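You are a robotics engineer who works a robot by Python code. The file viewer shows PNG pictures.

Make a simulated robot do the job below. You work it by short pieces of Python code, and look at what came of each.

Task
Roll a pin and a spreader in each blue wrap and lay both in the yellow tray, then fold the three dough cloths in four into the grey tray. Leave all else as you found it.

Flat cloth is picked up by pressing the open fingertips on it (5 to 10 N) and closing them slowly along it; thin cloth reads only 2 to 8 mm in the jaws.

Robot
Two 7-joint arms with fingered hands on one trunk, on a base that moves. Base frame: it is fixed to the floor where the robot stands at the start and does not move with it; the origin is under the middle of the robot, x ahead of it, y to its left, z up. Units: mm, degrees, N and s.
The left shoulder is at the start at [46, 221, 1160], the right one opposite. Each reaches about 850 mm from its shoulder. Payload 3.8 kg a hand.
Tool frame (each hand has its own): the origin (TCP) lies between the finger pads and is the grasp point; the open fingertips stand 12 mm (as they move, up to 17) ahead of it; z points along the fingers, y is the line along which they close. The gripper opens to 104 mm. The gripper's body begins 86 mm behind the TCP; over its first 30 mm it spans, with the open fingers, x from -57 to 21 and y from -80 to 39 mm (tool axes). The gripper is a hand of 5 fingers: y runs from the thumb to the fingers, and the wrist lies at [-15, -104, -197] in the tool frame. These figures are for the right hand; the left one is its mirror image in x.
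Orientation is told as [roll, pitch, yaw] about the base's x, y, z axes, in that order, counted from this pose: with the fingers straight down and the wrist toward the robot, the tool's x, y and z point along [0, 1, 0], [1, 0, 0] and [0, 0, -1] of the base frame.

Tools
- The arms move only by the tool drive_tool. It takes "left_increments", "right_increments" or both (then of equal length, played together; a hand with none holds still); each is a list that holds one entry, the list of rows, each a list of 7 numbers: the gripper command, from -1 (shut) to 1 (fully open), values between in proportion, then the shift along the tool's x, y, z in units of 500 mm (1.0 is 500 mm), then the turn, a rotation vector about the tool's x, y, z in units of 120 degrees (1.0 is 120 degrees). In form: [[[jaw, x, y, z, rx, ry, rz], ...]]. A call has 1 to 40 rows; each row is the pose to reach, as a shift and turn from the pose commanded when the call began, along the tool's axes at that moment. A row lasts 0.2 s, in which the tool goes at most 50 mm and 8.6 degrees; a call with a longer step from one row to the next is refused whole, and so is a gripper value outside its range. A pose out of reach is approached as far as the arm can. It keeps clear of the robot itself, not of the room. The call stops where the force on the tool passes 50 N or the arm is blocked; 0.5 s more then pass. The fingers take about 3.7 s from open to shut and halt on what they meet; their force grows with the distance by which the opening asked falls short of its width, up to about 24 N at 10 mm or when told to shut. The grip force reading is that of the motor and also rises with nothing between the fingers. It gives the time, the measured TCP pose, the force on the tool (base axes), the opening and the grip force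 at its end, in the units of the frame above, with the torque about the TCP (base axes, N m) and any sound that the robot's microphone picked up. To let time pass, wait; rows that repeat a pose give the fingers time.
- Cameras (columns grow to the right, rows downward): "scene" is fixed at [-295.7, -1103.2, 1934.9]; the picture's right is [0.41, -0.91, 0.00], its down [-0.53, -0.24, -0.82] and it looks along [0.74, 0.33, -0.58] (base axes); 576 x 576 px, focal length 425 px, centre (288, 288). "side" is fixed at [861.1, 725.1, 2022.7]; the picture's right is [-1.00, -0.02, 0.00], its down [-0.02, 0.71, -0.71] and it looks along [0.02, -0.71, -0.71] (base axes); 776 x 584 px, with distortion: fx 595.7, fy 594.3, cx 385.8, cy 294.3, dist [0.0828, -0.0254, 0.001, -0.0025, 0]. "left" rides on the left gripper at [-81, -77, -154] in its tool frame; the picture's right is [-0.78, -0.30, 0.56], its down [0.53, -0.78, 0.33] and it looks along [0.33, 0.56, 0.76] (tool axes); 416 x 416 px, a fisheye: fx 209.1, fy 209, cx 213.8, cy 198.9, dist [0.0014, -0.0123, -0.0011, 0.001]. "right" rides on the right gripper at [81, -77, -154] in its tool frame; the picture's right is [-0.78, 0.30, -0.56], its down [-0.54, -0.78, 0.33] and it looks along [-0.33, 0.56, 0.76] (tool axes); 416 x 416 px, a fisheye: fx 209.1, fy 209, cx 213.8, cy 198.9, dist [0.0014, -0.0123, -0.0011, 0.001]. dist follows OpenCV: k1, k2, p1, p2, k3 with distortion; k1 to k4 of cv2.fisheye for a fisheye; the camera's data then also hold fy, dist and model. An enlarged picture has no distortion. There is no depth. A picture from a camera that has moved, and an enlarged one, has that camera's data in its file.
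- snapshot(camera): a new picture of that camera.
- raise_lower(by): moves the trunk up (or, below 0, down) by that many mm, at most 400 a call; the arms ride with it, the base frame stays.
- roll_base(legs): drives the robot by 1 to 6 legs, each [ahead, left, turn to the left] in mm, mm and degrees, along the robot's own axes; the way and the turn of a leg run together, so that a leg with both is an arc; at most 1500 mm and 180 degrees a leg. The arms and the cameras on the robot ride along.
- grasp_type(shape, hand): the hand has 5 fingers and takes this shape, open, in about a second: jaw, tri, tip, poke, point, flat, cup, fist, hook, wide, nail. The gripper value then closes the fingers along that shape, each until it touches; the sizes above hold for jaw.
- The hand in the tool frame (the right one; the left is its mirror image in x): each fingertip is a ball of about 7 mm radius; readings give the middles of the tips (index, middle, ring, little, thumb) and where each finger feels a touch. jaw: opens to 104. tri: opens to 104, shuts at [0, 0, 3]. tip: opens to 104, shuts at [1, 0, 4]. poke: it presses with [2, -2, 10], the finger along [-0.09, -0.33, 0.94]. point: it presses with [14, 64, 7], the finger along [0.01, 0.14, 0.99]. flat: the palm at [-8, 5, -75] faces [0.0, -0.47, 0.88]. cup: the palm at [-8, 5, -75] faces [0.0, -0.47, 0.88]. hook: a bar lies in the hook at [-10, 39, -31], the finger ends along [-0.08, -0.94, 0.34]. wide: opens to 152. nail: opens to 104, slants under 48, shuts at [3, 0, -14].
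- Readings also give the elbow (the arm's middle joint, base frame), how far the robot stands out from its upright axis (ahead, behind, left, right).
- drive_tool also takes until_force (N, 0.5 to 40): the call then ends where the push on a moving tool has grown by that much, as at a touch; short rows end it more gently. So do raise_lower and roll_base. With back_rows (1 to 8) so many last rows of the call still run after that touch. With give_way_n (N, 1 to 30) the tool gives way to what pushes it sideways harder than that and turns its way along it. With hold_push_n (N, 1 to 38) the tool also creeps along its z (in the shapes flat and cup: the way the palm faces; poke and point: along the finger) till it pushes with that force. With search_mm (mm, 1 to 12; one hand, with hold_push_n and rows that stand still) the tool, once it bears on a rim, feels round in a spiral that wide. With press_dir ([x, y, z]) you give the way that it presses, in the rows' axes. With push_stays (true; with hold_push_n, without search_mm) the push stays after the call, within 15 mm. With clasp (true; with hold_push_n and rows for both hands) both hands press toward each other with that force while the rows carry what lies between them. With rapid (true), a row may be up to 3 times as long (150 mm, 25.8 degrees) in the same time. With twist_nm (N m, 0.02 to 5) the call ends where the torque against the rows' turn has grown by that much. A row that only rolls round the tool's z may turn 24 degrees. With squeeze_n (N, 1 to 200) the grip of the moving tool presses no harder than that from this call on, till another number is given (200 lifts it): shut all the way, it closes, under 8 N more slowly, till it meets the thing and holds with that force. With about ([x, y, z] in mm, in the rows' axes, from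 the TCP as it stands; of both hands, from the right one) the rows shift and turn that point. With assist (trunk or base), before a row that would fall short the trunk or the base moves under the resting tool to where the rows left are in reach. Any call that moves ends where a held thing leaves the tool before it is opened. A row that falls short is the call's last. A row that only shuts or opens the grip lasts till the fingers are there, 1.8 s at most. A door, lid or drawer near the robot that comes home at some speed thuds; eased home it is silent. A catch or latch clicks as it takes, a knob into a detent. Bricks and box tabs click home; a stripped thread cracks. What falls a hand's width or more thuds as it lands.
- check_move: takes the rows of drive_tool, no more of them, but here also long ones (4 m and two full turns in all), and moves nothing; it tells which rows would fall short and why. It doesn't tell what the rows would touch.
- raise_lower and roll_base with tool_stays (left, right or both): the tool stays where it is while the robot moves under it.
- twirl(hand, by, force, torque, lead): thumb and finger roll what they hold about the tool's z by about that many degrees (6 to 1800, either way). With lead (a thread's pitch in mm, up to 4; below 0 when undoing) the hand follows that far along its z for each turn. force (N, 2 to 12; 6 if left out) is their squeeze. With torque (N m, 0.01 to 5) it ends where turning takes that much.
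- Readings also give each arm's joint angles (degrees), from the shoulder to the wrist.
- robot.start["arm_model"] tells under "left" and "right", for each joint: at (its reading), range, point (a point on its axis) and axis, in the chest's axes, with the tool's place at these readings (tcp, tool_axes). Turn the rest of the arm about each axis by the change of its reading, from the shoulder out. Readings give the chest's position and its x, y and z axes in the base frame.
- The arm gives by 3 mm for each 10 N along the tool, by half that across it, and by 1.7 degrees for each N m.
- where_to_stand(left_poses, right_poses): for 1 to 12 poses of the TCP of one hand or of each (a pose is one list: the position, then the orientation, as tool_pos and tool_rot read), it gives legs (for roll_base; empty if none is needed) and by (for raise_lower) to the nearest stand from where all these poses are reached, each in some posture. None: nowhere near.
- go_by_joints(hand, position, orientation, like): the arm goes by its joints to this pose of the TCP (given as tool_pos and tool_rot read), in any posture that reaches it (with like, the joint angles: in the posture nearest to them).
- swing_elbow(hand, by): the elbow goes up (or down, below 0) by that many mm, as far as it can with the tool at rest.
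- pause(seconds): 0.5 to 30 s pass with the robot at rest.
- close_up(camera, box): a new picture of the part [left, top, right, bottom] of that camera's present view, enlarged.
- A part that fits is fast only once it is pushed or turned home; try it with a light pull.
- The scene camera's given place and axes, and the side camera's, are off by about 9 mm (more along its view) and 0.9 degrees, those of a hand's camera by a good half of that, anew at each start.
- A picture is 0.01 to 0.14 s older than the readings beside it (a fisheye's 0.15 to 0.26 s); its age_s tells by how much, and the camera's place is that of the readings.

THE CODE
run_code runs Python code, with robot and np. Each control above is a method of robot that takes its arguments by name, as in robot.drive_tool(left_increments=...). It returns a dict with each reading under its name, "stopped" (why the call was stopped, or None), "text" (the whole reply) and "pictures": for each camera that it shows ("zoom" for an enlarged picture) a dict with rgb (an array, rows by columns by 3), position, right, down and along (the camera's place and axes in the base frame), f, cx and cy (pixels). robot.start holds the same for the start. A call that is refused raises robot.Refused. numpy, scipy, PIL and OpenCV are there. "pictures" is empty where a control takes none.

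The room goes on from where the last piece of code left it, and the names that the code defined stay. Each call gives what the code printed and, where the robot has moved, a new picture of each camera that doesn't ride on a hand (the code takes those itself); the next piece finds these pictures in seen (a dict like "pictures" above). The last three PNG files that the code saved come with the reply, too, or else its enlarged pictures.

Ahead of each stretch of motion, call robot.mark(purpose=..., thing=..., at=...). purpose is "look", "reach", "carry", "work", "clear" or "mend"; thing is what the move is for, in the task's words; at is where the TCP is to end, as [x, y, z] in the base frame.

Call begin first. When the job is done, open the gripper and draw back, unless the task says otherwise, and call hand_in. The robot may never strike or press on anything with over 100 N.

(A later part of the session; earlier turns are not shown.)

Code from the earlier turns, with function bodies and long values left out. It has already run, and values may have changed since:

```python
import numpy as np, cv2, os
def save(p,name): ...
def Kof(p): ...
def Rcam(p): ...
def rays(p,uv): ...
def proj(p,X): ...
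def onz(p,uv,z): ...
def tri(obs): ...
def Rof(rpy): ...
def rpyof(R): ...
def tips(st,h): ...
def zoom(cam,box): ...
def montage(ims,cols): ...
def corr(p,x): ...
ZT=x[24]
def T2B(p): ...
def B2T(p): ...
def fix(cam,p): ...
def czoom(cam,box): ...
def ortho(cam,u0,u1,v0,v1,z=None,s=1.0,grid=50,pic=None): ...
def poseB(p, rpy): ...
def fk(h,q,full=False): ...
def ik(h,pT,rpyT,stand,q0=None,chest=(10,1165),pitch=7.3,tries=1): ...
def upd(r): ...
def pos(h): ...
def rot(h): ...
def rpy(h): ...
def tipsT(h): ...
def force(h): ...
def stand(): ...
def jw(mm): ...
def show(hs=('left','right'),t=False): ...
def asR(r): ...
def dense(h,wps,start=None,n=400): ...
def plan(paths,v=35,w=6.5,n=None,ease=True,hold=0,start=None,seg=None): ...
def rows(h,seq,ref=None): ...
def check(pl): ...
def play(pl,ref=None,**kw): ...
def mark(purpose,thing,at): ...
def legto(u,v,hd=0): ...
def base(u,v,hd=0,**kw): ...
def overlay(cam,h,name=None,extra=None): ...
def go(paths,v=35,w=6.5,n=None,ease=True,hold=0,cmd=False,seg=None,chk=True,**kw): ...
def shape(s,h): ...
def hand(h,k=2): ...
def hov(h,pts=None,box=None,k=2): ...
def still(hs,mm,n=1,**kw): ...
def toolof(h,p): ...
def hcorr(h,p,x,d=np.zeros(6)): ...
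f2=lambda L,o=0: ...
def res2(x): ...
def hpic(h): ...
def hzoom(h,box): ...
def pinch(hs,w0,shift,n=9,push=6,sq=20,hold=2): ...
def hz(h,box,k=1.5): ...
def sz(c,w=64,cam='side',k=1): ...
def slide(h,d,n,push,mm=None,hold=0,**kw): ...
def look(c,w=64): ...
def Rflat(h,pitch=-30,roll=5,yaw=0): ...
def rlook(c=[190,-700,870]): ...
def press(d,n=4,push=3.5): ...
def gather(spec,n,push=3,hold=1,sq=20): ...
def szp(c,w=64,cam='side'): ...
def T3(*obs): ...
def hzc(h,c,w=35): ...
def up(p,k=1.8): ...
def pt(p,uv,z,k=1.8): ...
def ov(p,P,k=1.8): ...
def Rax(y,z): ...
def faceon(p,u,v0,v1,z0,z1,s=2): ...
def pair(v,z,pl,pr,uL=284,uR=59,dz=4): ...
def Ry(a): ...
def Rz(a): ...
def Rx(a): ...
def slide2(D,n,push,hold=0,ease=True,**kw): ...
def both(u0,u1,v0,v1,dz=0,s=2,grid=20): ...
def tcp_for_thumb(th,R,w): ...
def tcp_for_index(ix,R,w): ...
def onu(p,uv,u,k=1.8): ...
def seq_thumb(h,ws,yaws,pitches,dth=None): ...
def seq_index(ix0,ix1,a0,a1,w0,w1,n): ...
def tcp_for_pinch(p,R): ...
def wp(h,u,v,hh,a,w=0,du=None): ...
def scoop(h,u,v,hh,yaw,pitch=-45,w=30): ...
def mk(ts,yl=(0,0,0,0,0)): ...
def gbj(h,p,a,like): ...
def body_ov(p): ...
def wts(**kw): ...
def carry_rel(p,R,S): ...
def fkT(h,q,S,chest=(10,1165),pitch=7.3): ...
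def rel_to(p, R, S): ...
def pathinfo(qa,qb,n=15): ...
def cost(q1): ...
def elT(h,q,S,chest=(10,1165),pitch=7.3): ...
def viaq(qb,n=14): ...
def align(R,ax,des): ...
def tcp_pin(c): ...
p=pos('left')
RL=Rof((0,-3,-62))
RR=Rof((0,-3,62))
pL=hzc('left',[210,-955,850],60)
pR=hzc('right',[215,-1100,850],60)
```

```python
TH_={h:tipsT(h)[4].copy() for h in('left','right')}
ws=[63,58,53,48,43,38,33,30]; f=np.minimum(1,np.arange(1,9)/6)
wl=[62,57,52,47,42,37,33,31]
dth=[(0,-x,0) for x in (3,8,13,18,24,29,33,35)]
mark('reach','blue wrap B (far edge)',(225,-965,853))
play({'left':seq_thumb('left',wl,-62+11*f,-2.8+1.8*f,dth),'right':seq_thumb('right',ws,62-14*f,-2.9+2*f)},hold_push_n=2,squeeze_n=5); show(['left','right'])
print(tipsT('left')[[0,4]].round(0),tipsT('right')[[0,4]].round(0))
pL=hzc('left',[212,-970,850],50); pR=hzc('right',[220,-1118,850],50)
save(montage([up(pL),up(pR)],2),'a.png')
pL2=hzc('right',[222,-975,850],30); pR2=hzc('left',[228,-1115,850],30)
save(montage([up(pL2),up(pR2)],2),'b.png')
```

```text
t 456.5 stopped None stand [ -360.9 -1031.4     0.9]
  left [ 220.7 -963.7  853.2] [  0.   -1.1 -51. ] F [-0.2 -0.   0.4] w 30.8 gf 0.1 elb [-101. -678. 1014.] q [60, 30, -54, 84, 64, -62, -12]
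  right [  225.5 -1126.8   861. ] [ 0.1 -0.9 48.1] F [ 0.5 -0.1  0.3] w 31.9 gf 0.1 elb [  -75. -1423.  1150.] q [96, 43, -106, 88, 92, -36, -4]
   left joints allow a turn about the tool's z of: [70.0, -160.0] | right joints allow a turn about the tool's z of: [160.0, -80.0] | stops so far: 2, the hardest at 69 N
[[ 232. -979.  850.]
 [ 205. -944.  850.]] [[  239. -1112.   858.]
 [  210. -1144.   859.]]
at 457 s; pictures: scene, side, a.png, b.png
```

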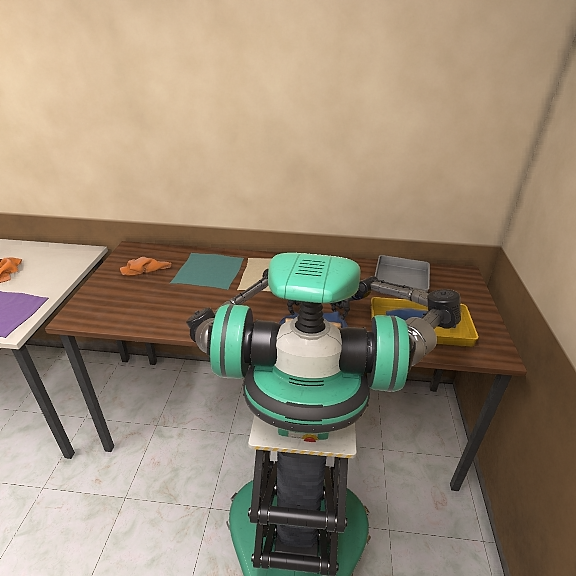

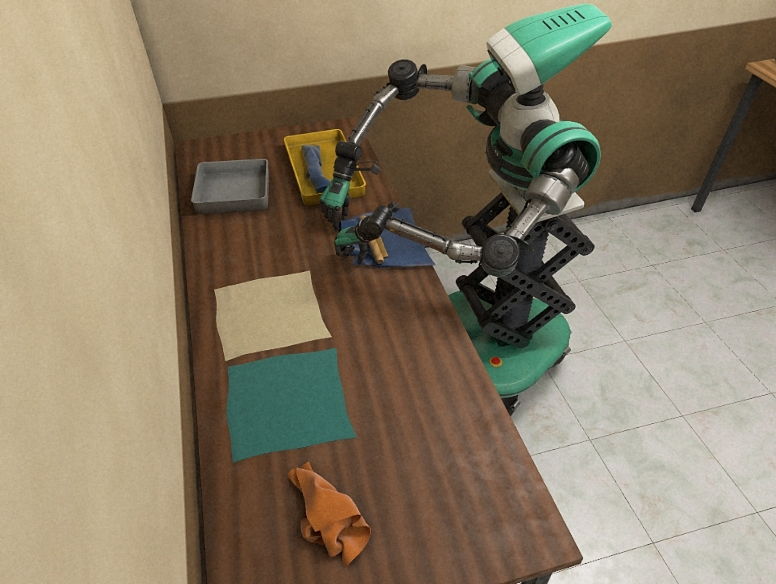

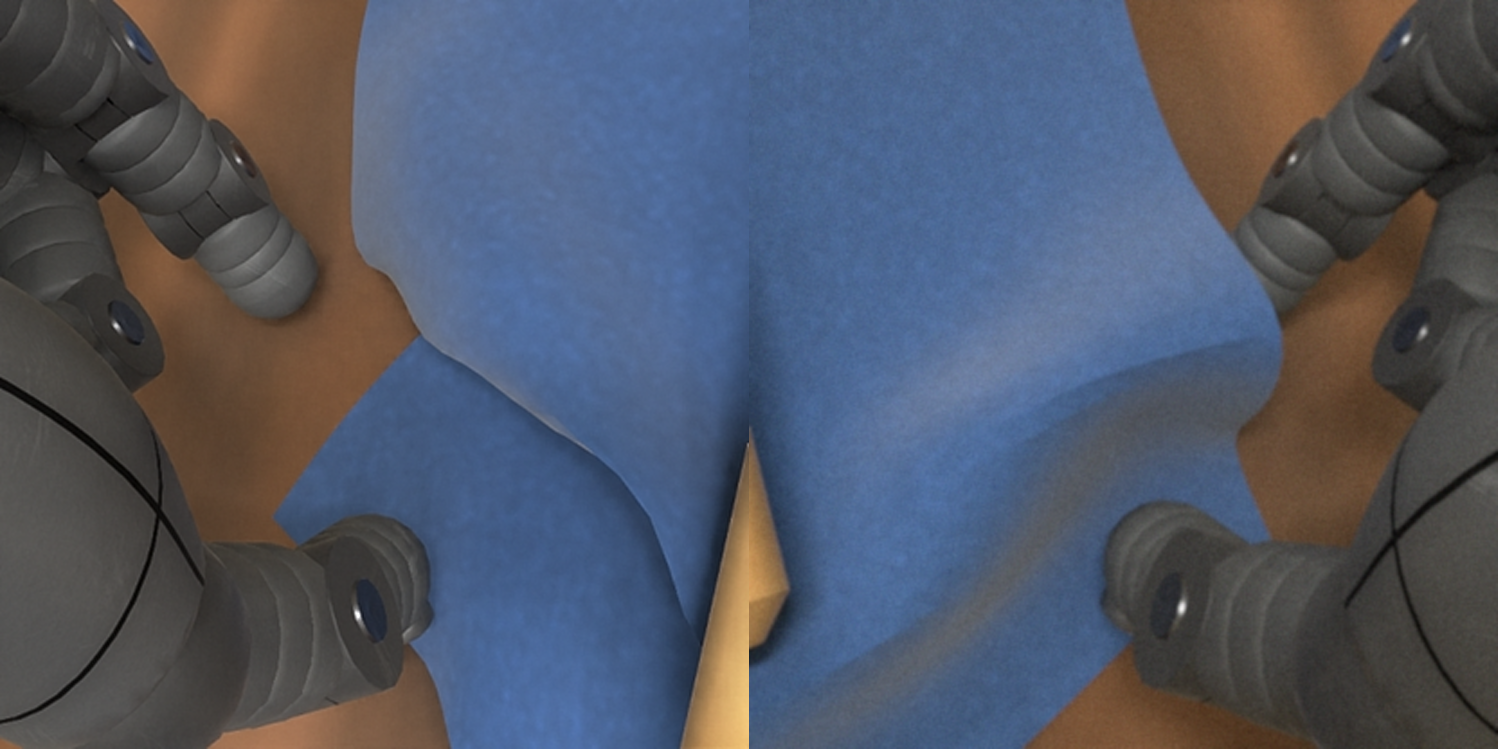

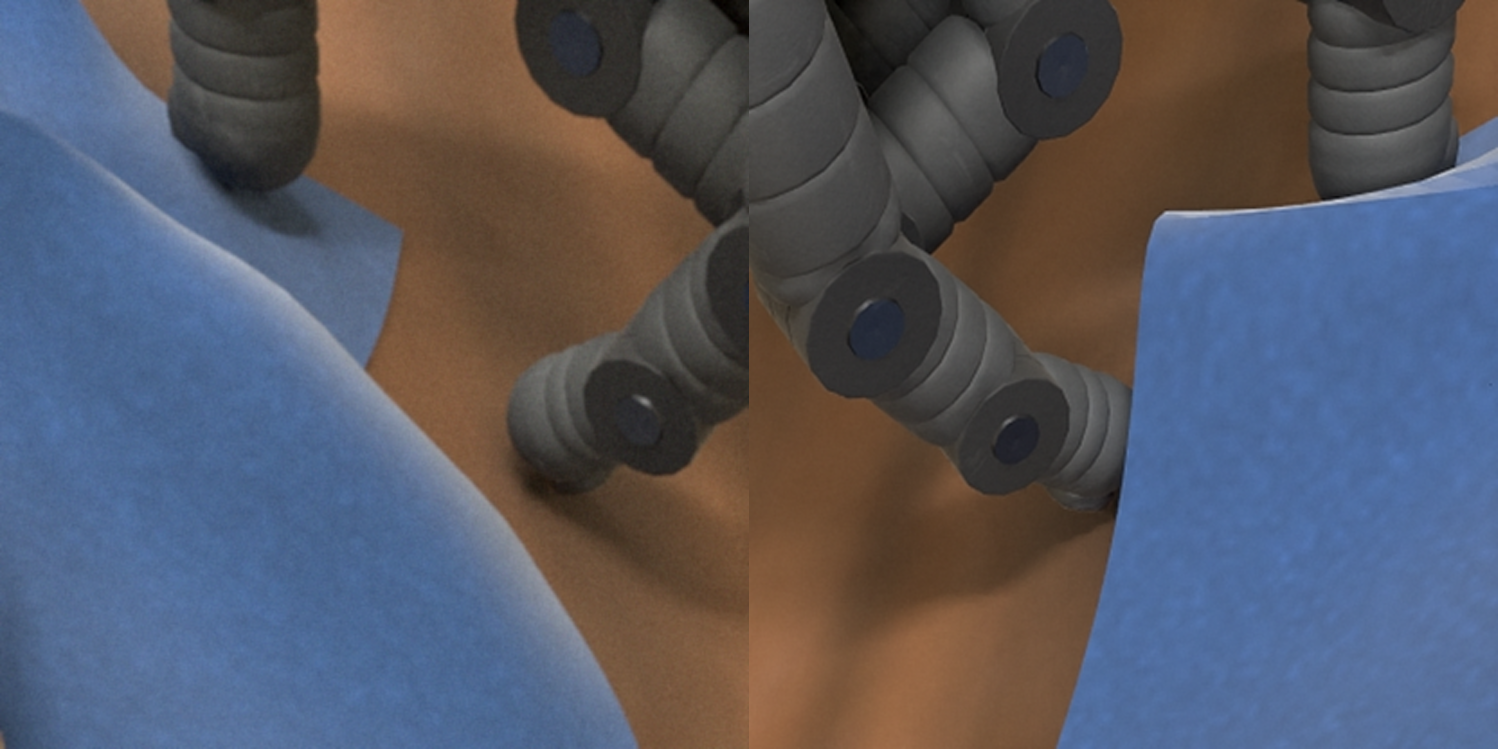

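```python
save(montage(both(100,280,-1200,-850,dz=8,s=2.8,grid=20),1),'a.png')
save(montage([sz((200,-960,850),48),sz((215,-975,850),48,'scene')],2),'b.png')
```

```text
at 457 s; pictures: a.png, b.png
```

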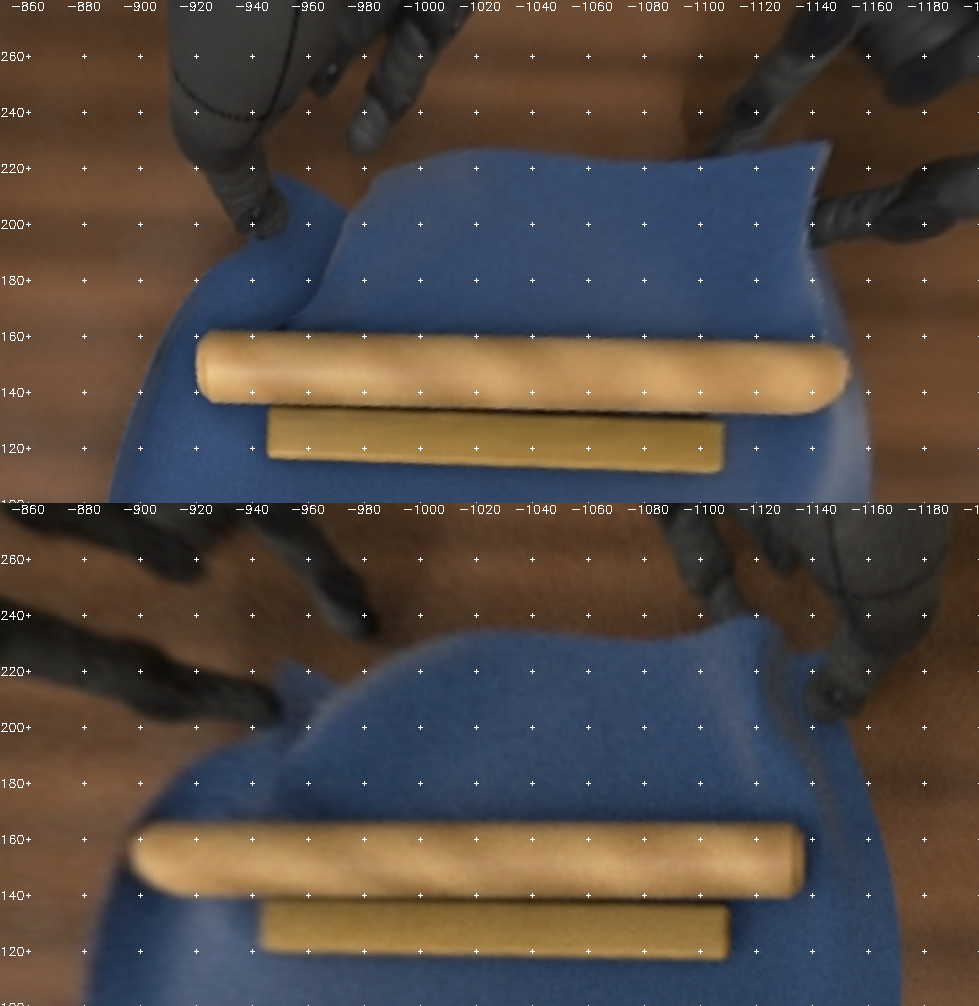

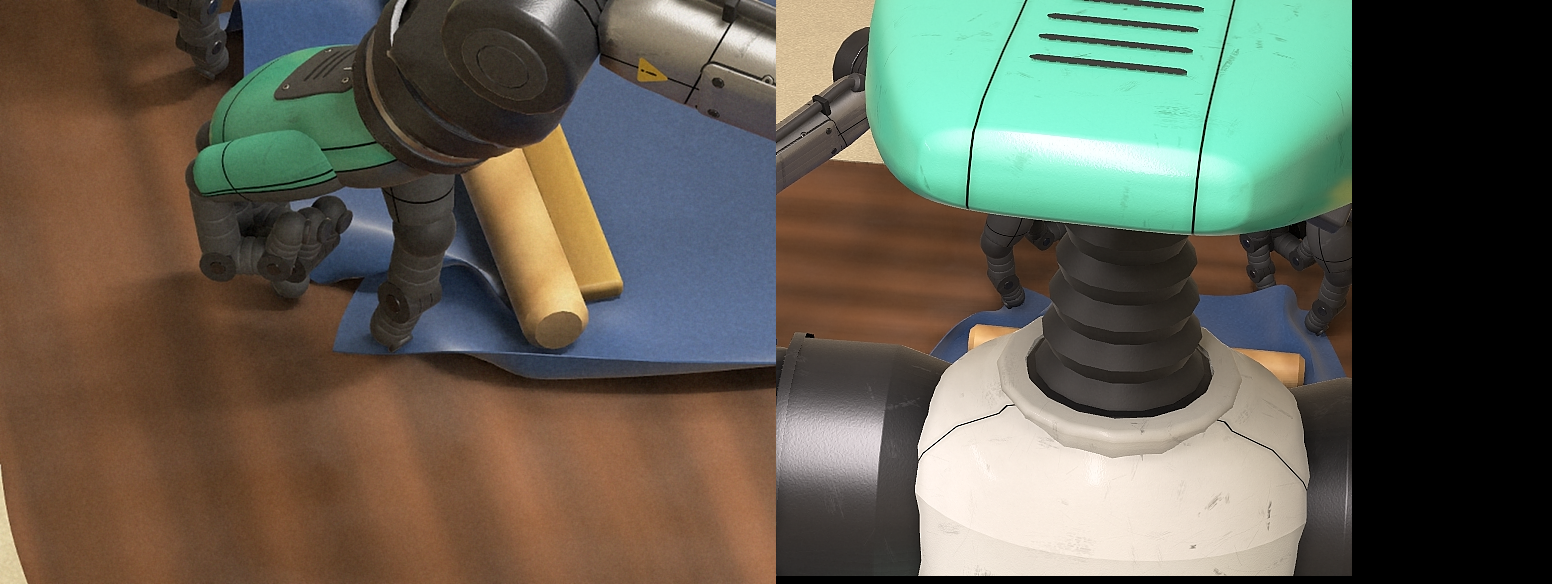

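```python
mark('mend','blue wrap B (left arch)',pos('left')+[0,28,0])
slide2({'left':(1,28,0)},6,3); show(['left'])
print(tipsT('left')[[0,4]].round(0))
pL=hzc('left',[212,-950,850],50); pL2=hzc('right',[222,-960,850],30)
save(montage([up(pL),up(pL2)],2),'a.png')
save(montage([sz((200,-950,850),48),sz((215,-965,850),48,'scene')],2),'b.png')
```

```text
t 458.6 stopped None stand [ -360.9 -1031.3     0.9]
  left [ 221.2 -937.   853. ] [  0.   -1.2 -51. ] F [ 0.3 -1.4  3.8] w 28.8 gf 0.0 elb [-109. -664. 1015.] q [58, 33, -53, 85, 66, -62, -15]
   left_touch: [-, -, -, -, [-3.6, -25.4, 12.1]] | left joints allow a turn about the tool's z of: [70.0, -160.0] | stops so far: 2, the hardest at 69 N
[[ 236. -954.  849.]
 [ 207. -919.  849.]]
at 459 s; pictures: scene, side, a.png, b.png
```

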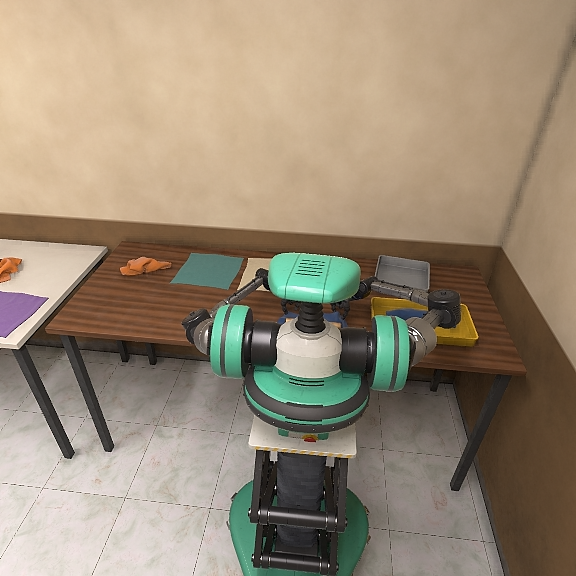

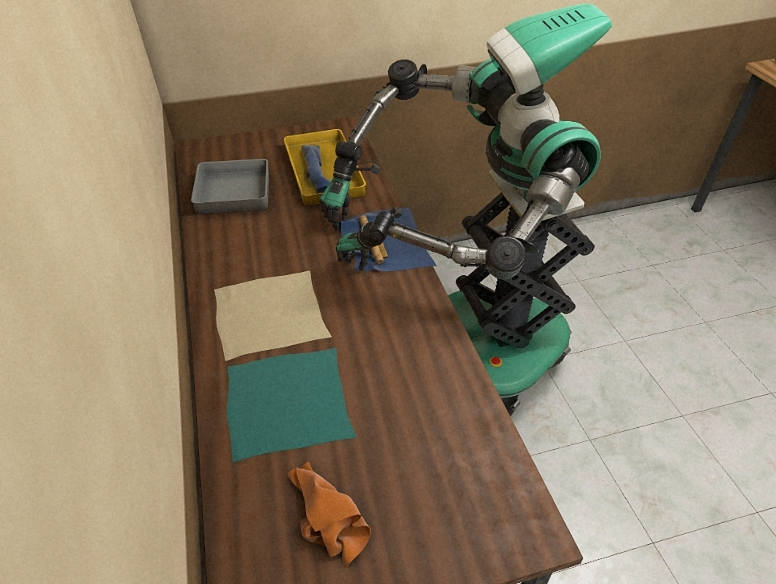

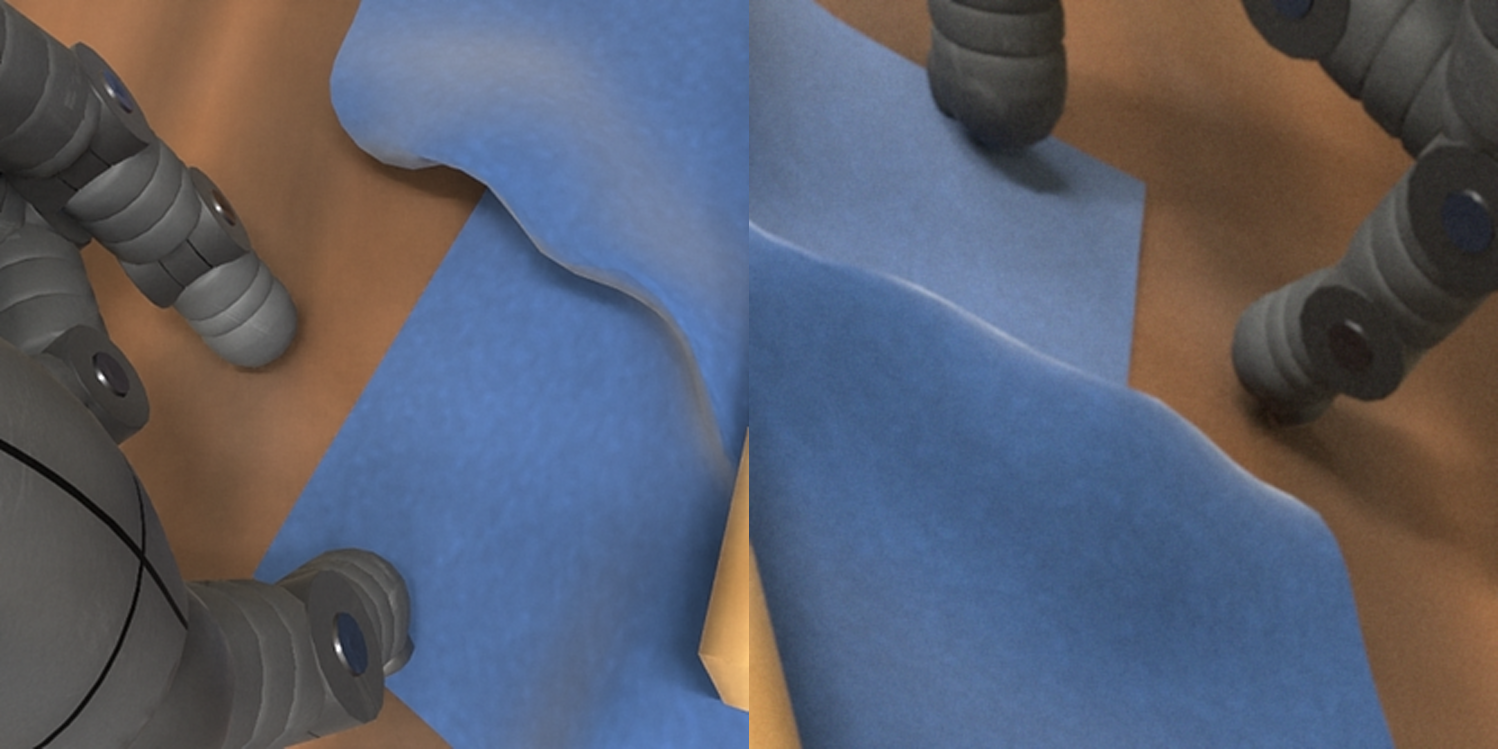

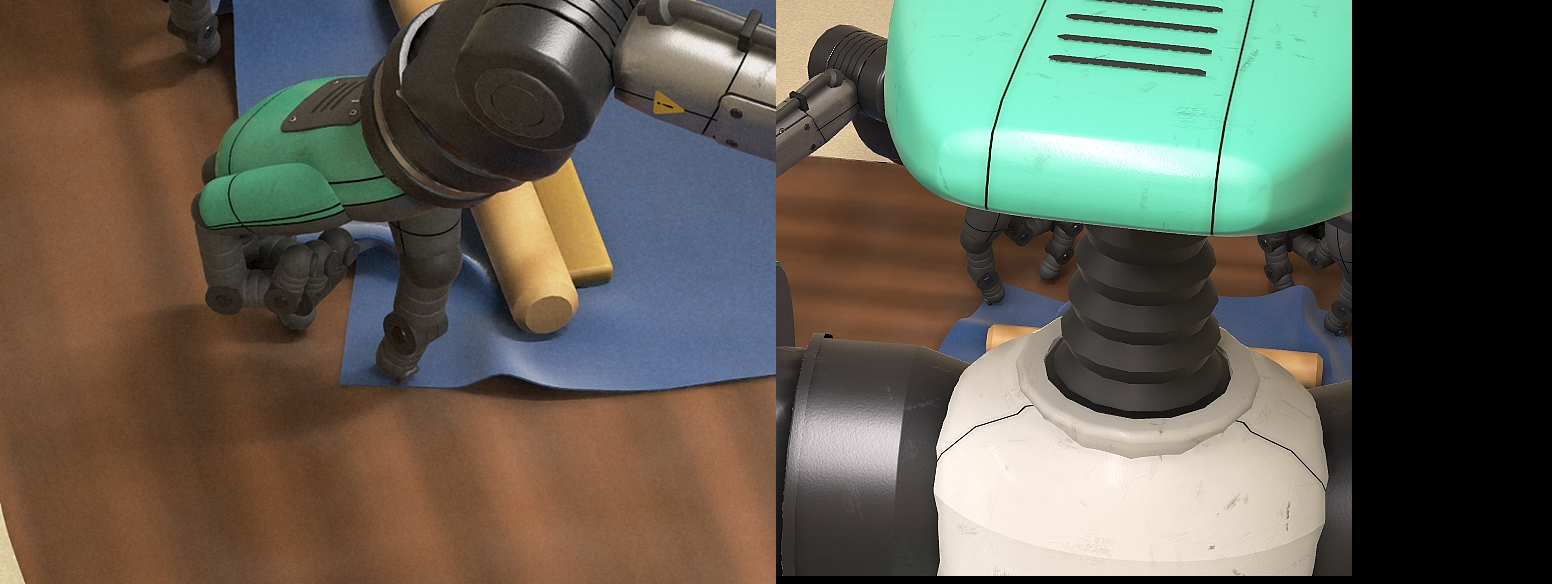

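```python
TH_['left']=tipsT('left')[4].copy()
n=8; f=np.arange(1,n+1)/n
dth=[(2*x,31*x,0) for x in f]
play({'left':seq_thumb('left',29+27*f,-51-27*f,-1.2-3*f,dth)},hold_push_n=3); show(['left'])
print(tipsT('left')[[0,4]].round(0))
pL=hzc('left',[212,-935,850],55); pL2=hzc('right',[222,-945,850],30)
save(montage([up(pL),up(pL2)],2),'a.png')
save(montage(both(100,280,-1200,-850,dz=1,s=2.8,grid=20),1),'b.png')
```

```text
t 460.9 stopped None stand [ -360.9 -1031.3     0.9]
  left [ 215.8 -921.4  853.8] [ -0.1  -4.1 -78. ] F [-0.2 -1.4  2.1] w 57.6 gf 0.1 elb [ -98. -677. 1021.] q [61, 30, -49, 71, 87, -72, -55]
   left joints allow a turn about the tool's z of: [50.0, -150.0] | stops so far: 2, the hardest at 69 N
[[ 223. -956.  852.]
 [ 208. -883.  849.]]
at 461 s; pictures: scene, side, a.png, b.png
```

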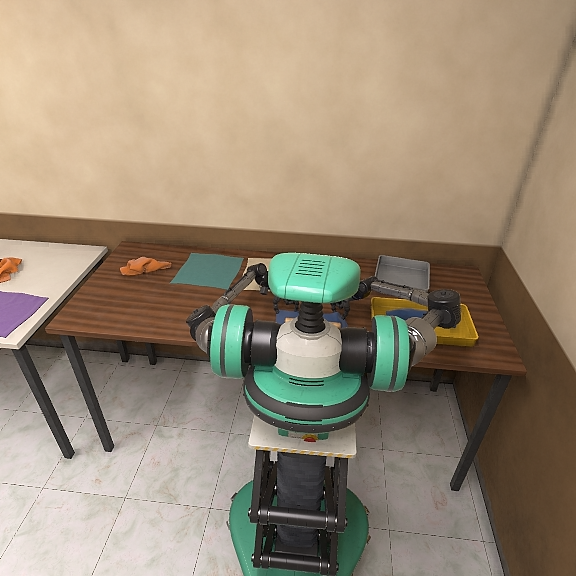

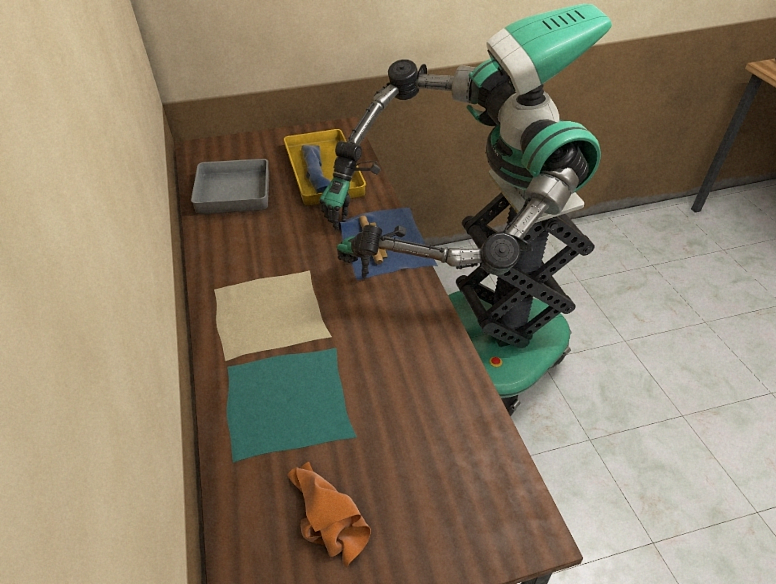

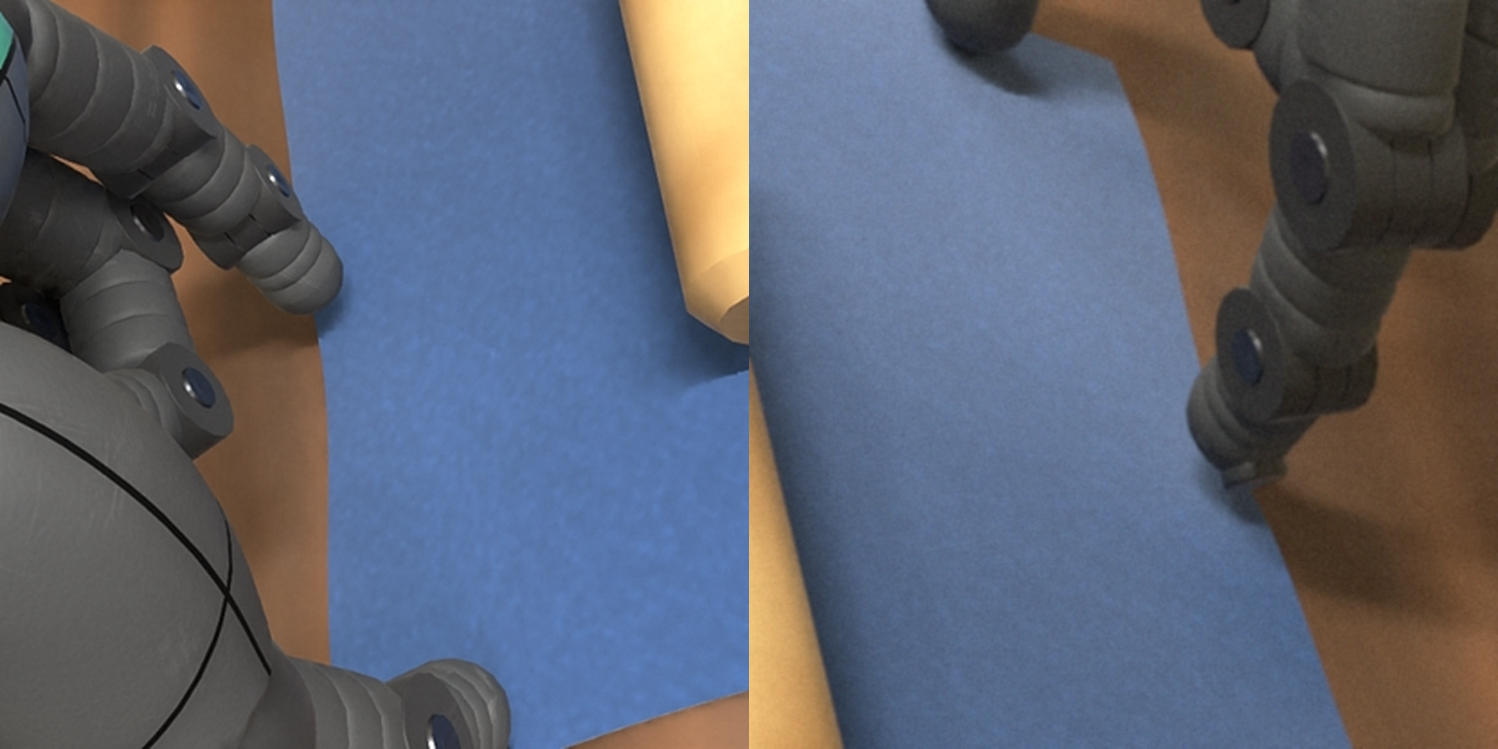

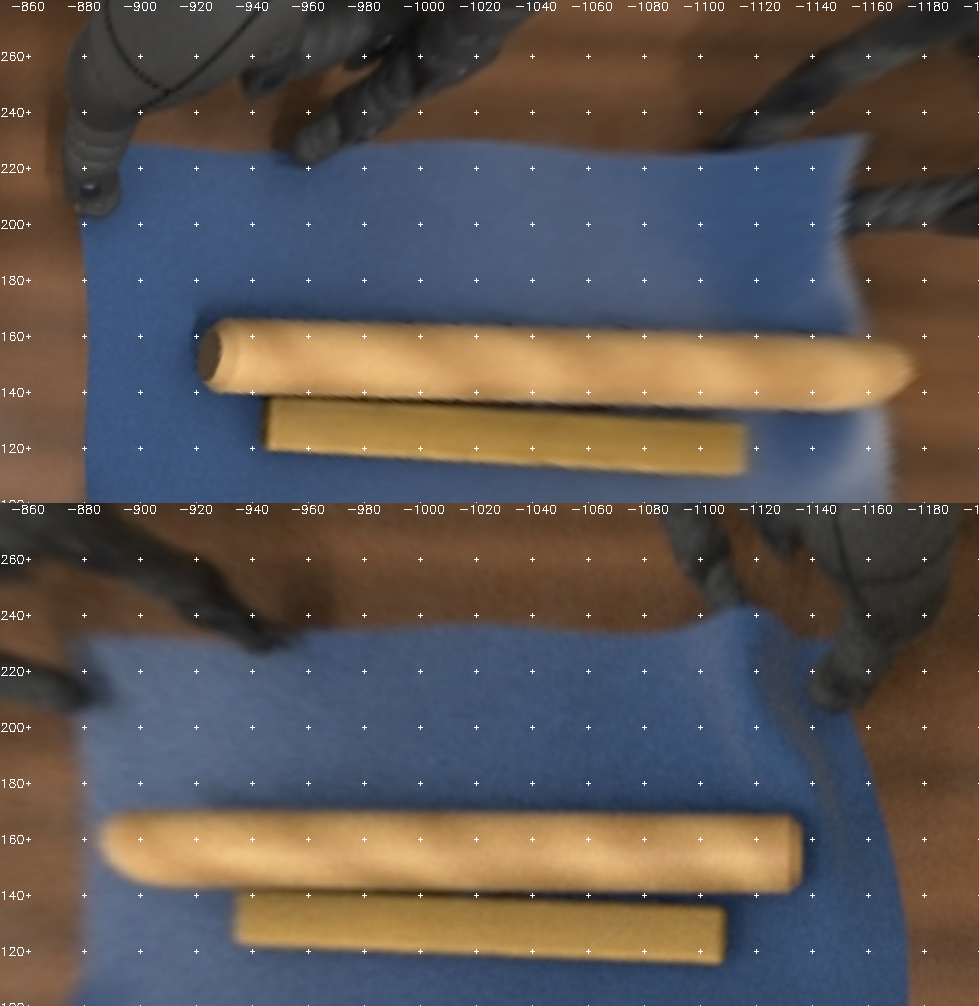

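```python
R1=Rof((0,-2,-83)); R2=Rof((0,-0.3,-85))
go({'left':[(tcp_for_thumb((208,-886,853),R1,57),R1,56),(tcp_for_thumb((208,-890,849.8),R2,57),R2,56)]},n=3,ease=False)
press(['left'],3,4); show(['left']); print(tipsT('left')[[0,4]].round(0))
ix=pos('left')+rot('left')@np.array([0,57/2+7,4.])
play({'left':seq_index(ix,ix,(0,-0.3,-85),(0,-0.3,-85),56,35,6)},hold_push_n=4); show(['left']); print(tipsT('left')[[0,4]].round(0))
pL=hzc('left',[212,-935,850],50); pL2=hzc('right',[222,-935,850],30)
save(montage([up(pL),up(pL2)],2),'a.png')
```

```text
t 462.9 stopped None stand [ -361.  -1031.4     0.9]
  left [ 211.3 -925.1  851.7] [  0.1  -0.3 -85.1] F [-0.4 -0.2  4.9] w 57.2 gf 0.1 elb [ -85. -691. 1028.] q [64, 27, -51, 68, 86, -77, -60]
   left_mean force: [-0.17, -0.1, 2.92] | right_mean force: [0.43, -0.3, 1.14] | left joints allow a turn about the tool's z of: [40.0, -150.0] | stops so far: 2, the hardest at 69 N
[[ 214. -960.  847.]
 [ 208. -889.  848.]]
t 464.6 stopped None stand [ -361.  -1031.3     1. ]
  left [ 212.1 -936.   851.5] [  0.   -0.2 -85.1] F [-0.5  1.   5.2] w 31.5 gf 1.6 elb [ -83. -698. 1028.] q [64, 26, -52, 67, 86, -76, -59]
   left_touch: [-, -, -, -, [-3.5, -25.5, 11.9]] | left joints allow a turn about the tool's z of: [40.0, -150.0] | stops so far: 2, the hardest at 69 N
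[[ 213. -956.  849.]
 [ 210. -914.  848.]]
at 465 s; pictures: scene, side, a.png
```

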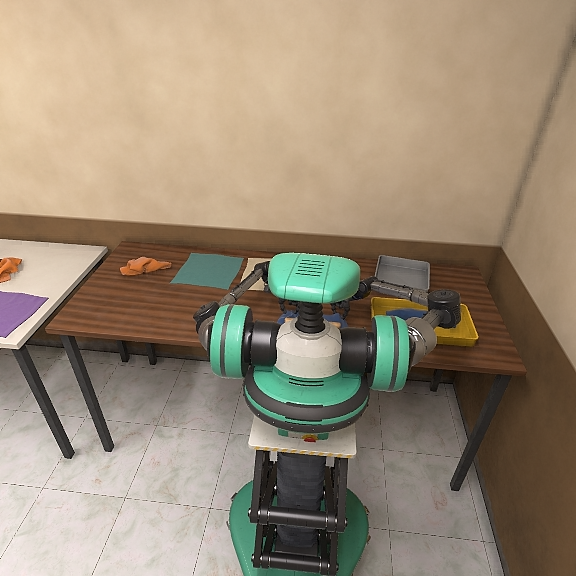

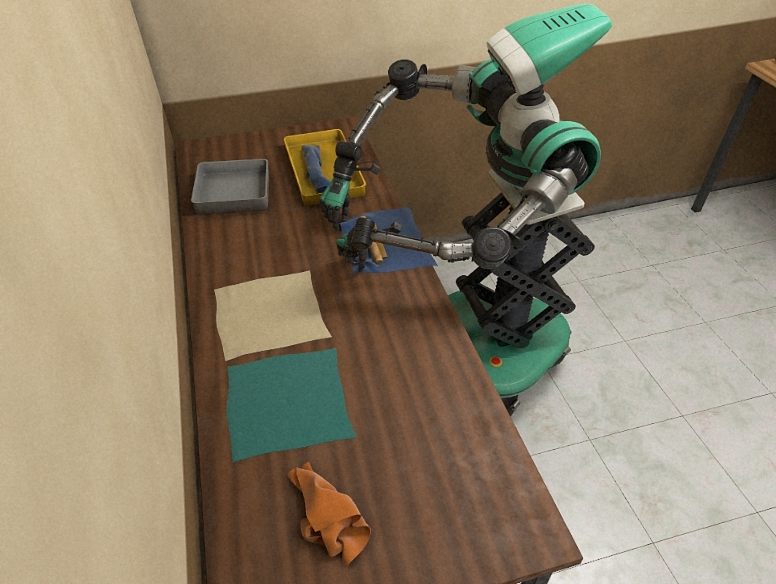

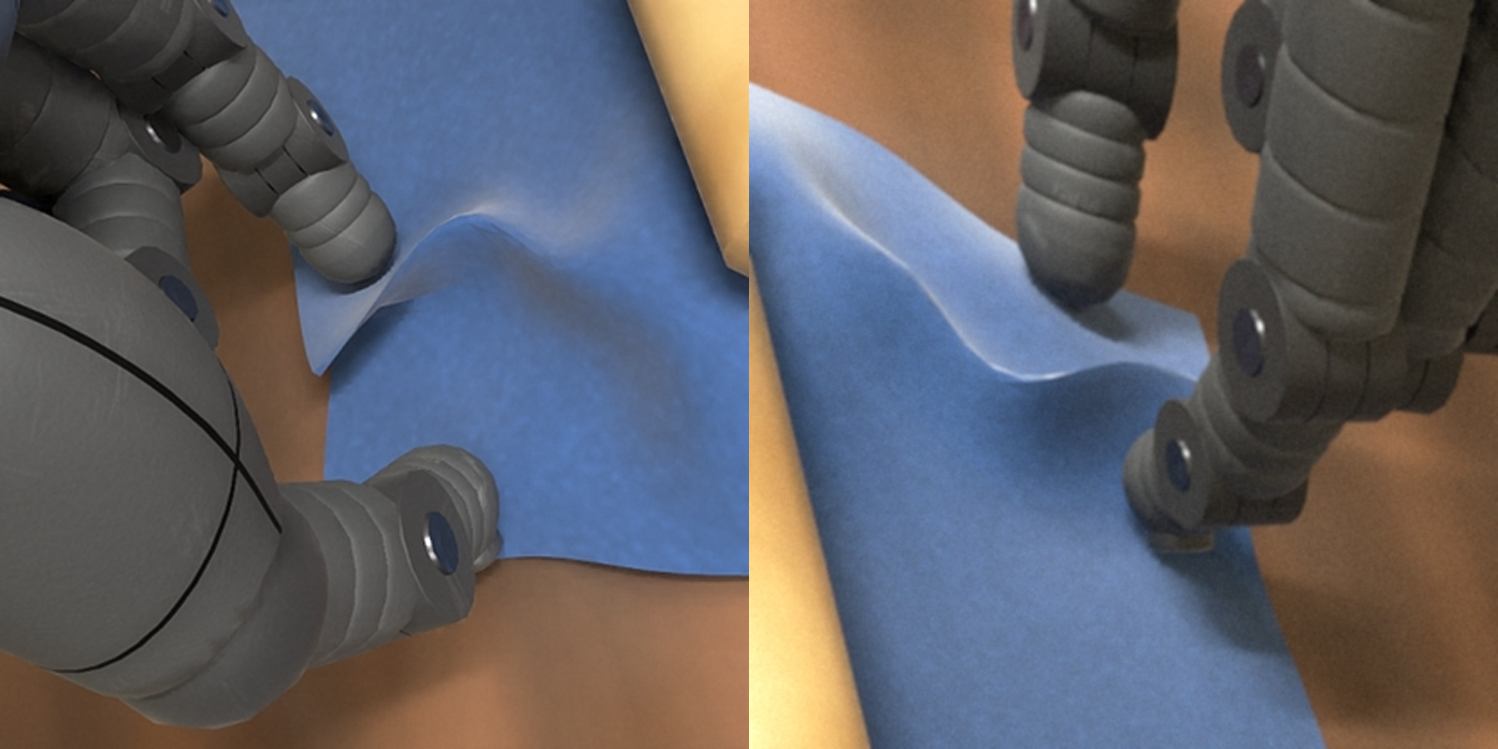

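```python
TH_['left']=tipsT('left')[4].copy()
mark('reach','blue wrap B (far edge)',(226,-932,853))
play({'left':seq_thumb('left',[36,38,39,38,37,36,35],[-84,-79,-72,-65,-58,-53,-50],[-4,-7,-7,-6,-4,-2,-1])},hold_push_n=2); show(['left']); print(tipsT('left')[[0,4]].round(0))
pL=hzc('left',[215,-940,850],50); pL2=hzc('right',[222,-945,850],30)
save(montage([up(pL),up(pL2)],2),'a.png')
```

```text
t 466.5 stopped None stand [ -360.9 -1031.4     0.9]
  left [ 227.  -933.1  852.3] [  0.   -1.1 -50. ] F [ 1.2 -0.7  5.2] w 33.9 gf 0.1 elb [-110. -668. 1012.] q [58, 32, -51, 84, 65, -62, -16]
   left_touch: [-, -, -, -, [-2.3, -26.8, 12.0]] | left joints allow a turn about the tool's z of: [70.0, -160.0] | stops so far: 2, the hardest at 69 N
[[ 242. -952.  848.]
 [ 212. -915.  849.]]
at 467 s; pictures: scene, side, a.png
```

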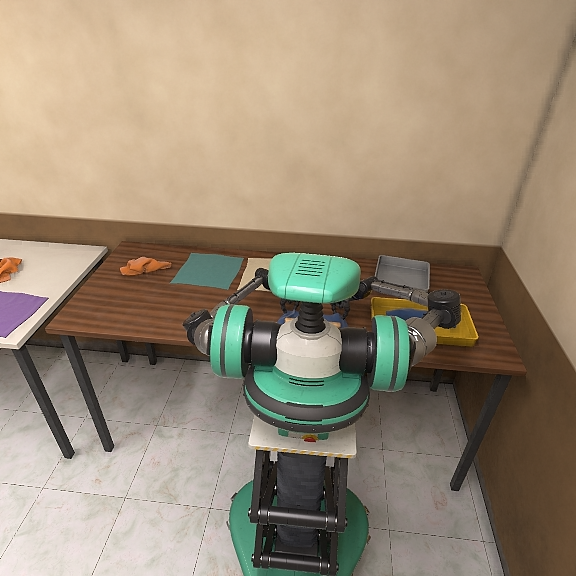

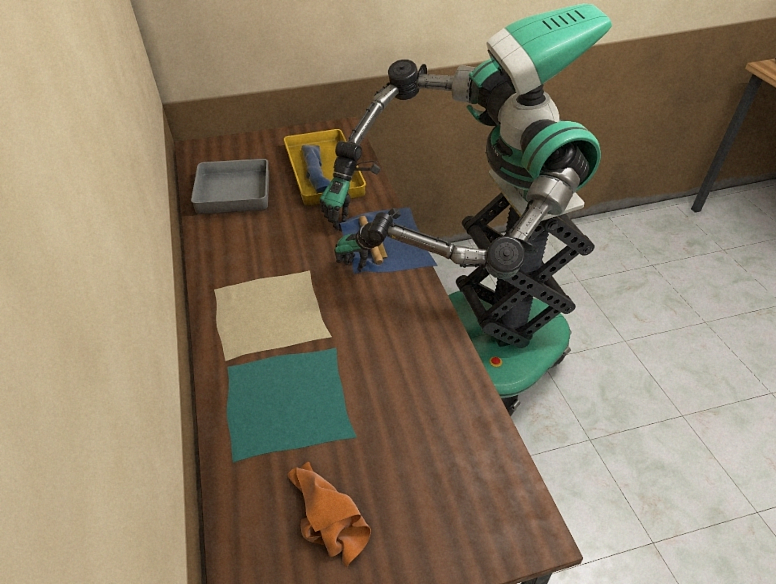

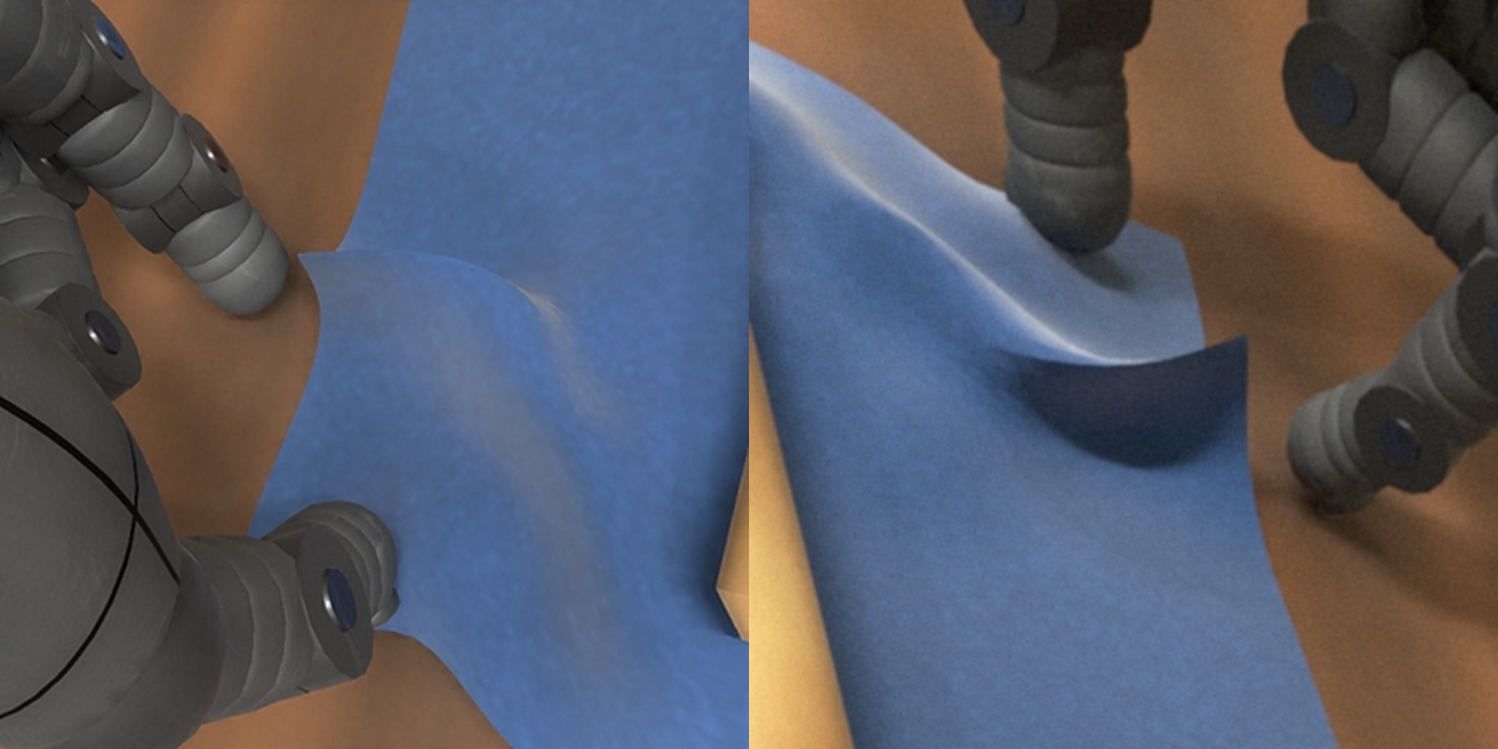

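```python
print(T3((pL,(298,254),1.8),(pL2,(498,337),1.8)))
for uv in [(375,150),(355,215),(338,250),(315,285),(320,330),(300,405),(275,470),(250,530)]: print('L',uv,pt(pL,uv,841.5),onu(pL,uv,226))
slide2({'left':(0,8,0)},3,2.5); show(['left']); print(tipsT('left')[[0,4]].round(0))
pL=hzc('left',[215,-940,850],50); pL2=hzc('right',[222,-945,850],30)
save(montage([up(pL),up(pL2)],2),'a.png')
```

```text
(array([ 221., -949.,   27.]), [3.9, 3.9])
L (375, 150) [[ 228. -971.  842.]] [ 226. -970.  845.]
L (355, 215) [[ 228. -961.  842.]] [ 226. -960.  845.]
L (338, 250) [[ 230. -956.  842.]] [ 226. -955.  847.]
L (315, 285) [[ 232. -950.  842.]] [ 226. -949.  850.]
L (320, 330) [[ 229. -944.  842.]] [ 226. -944.  846.]
L (300, 405) [[ 229. -934.  842.]] [ 226. -933.  845.]
L (275, 470) [[ 230. -924.  842.]] [ 226. -924.  847.]
L (250, 530) [[ 231. -916.  842.]] [ 226. -916.  849.]
t 467.6 stopped None stand [ -361.  -1031.3     0.9]
  left [ 226.  -924.8  853.2] [  0.   -1.1 -50.1] F [-0.3 -1.   3.5] w 35.4 gf 0.1 elb [-112. -663. 1013.] q [58, 33, -51, 84, 66, -62, -16]
   left_touch: [-, -, -, -, [-3.8, -31.9, 12.3]] | left joints allow a turn about the tool's z of: [70.0, -160.0] | stops so far: 2, the hardest at 69 N
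[[ 241. -943.  849.]
 [ 207. -905.  849.]]
at 468 s; pictures: scene, side, a.png
```

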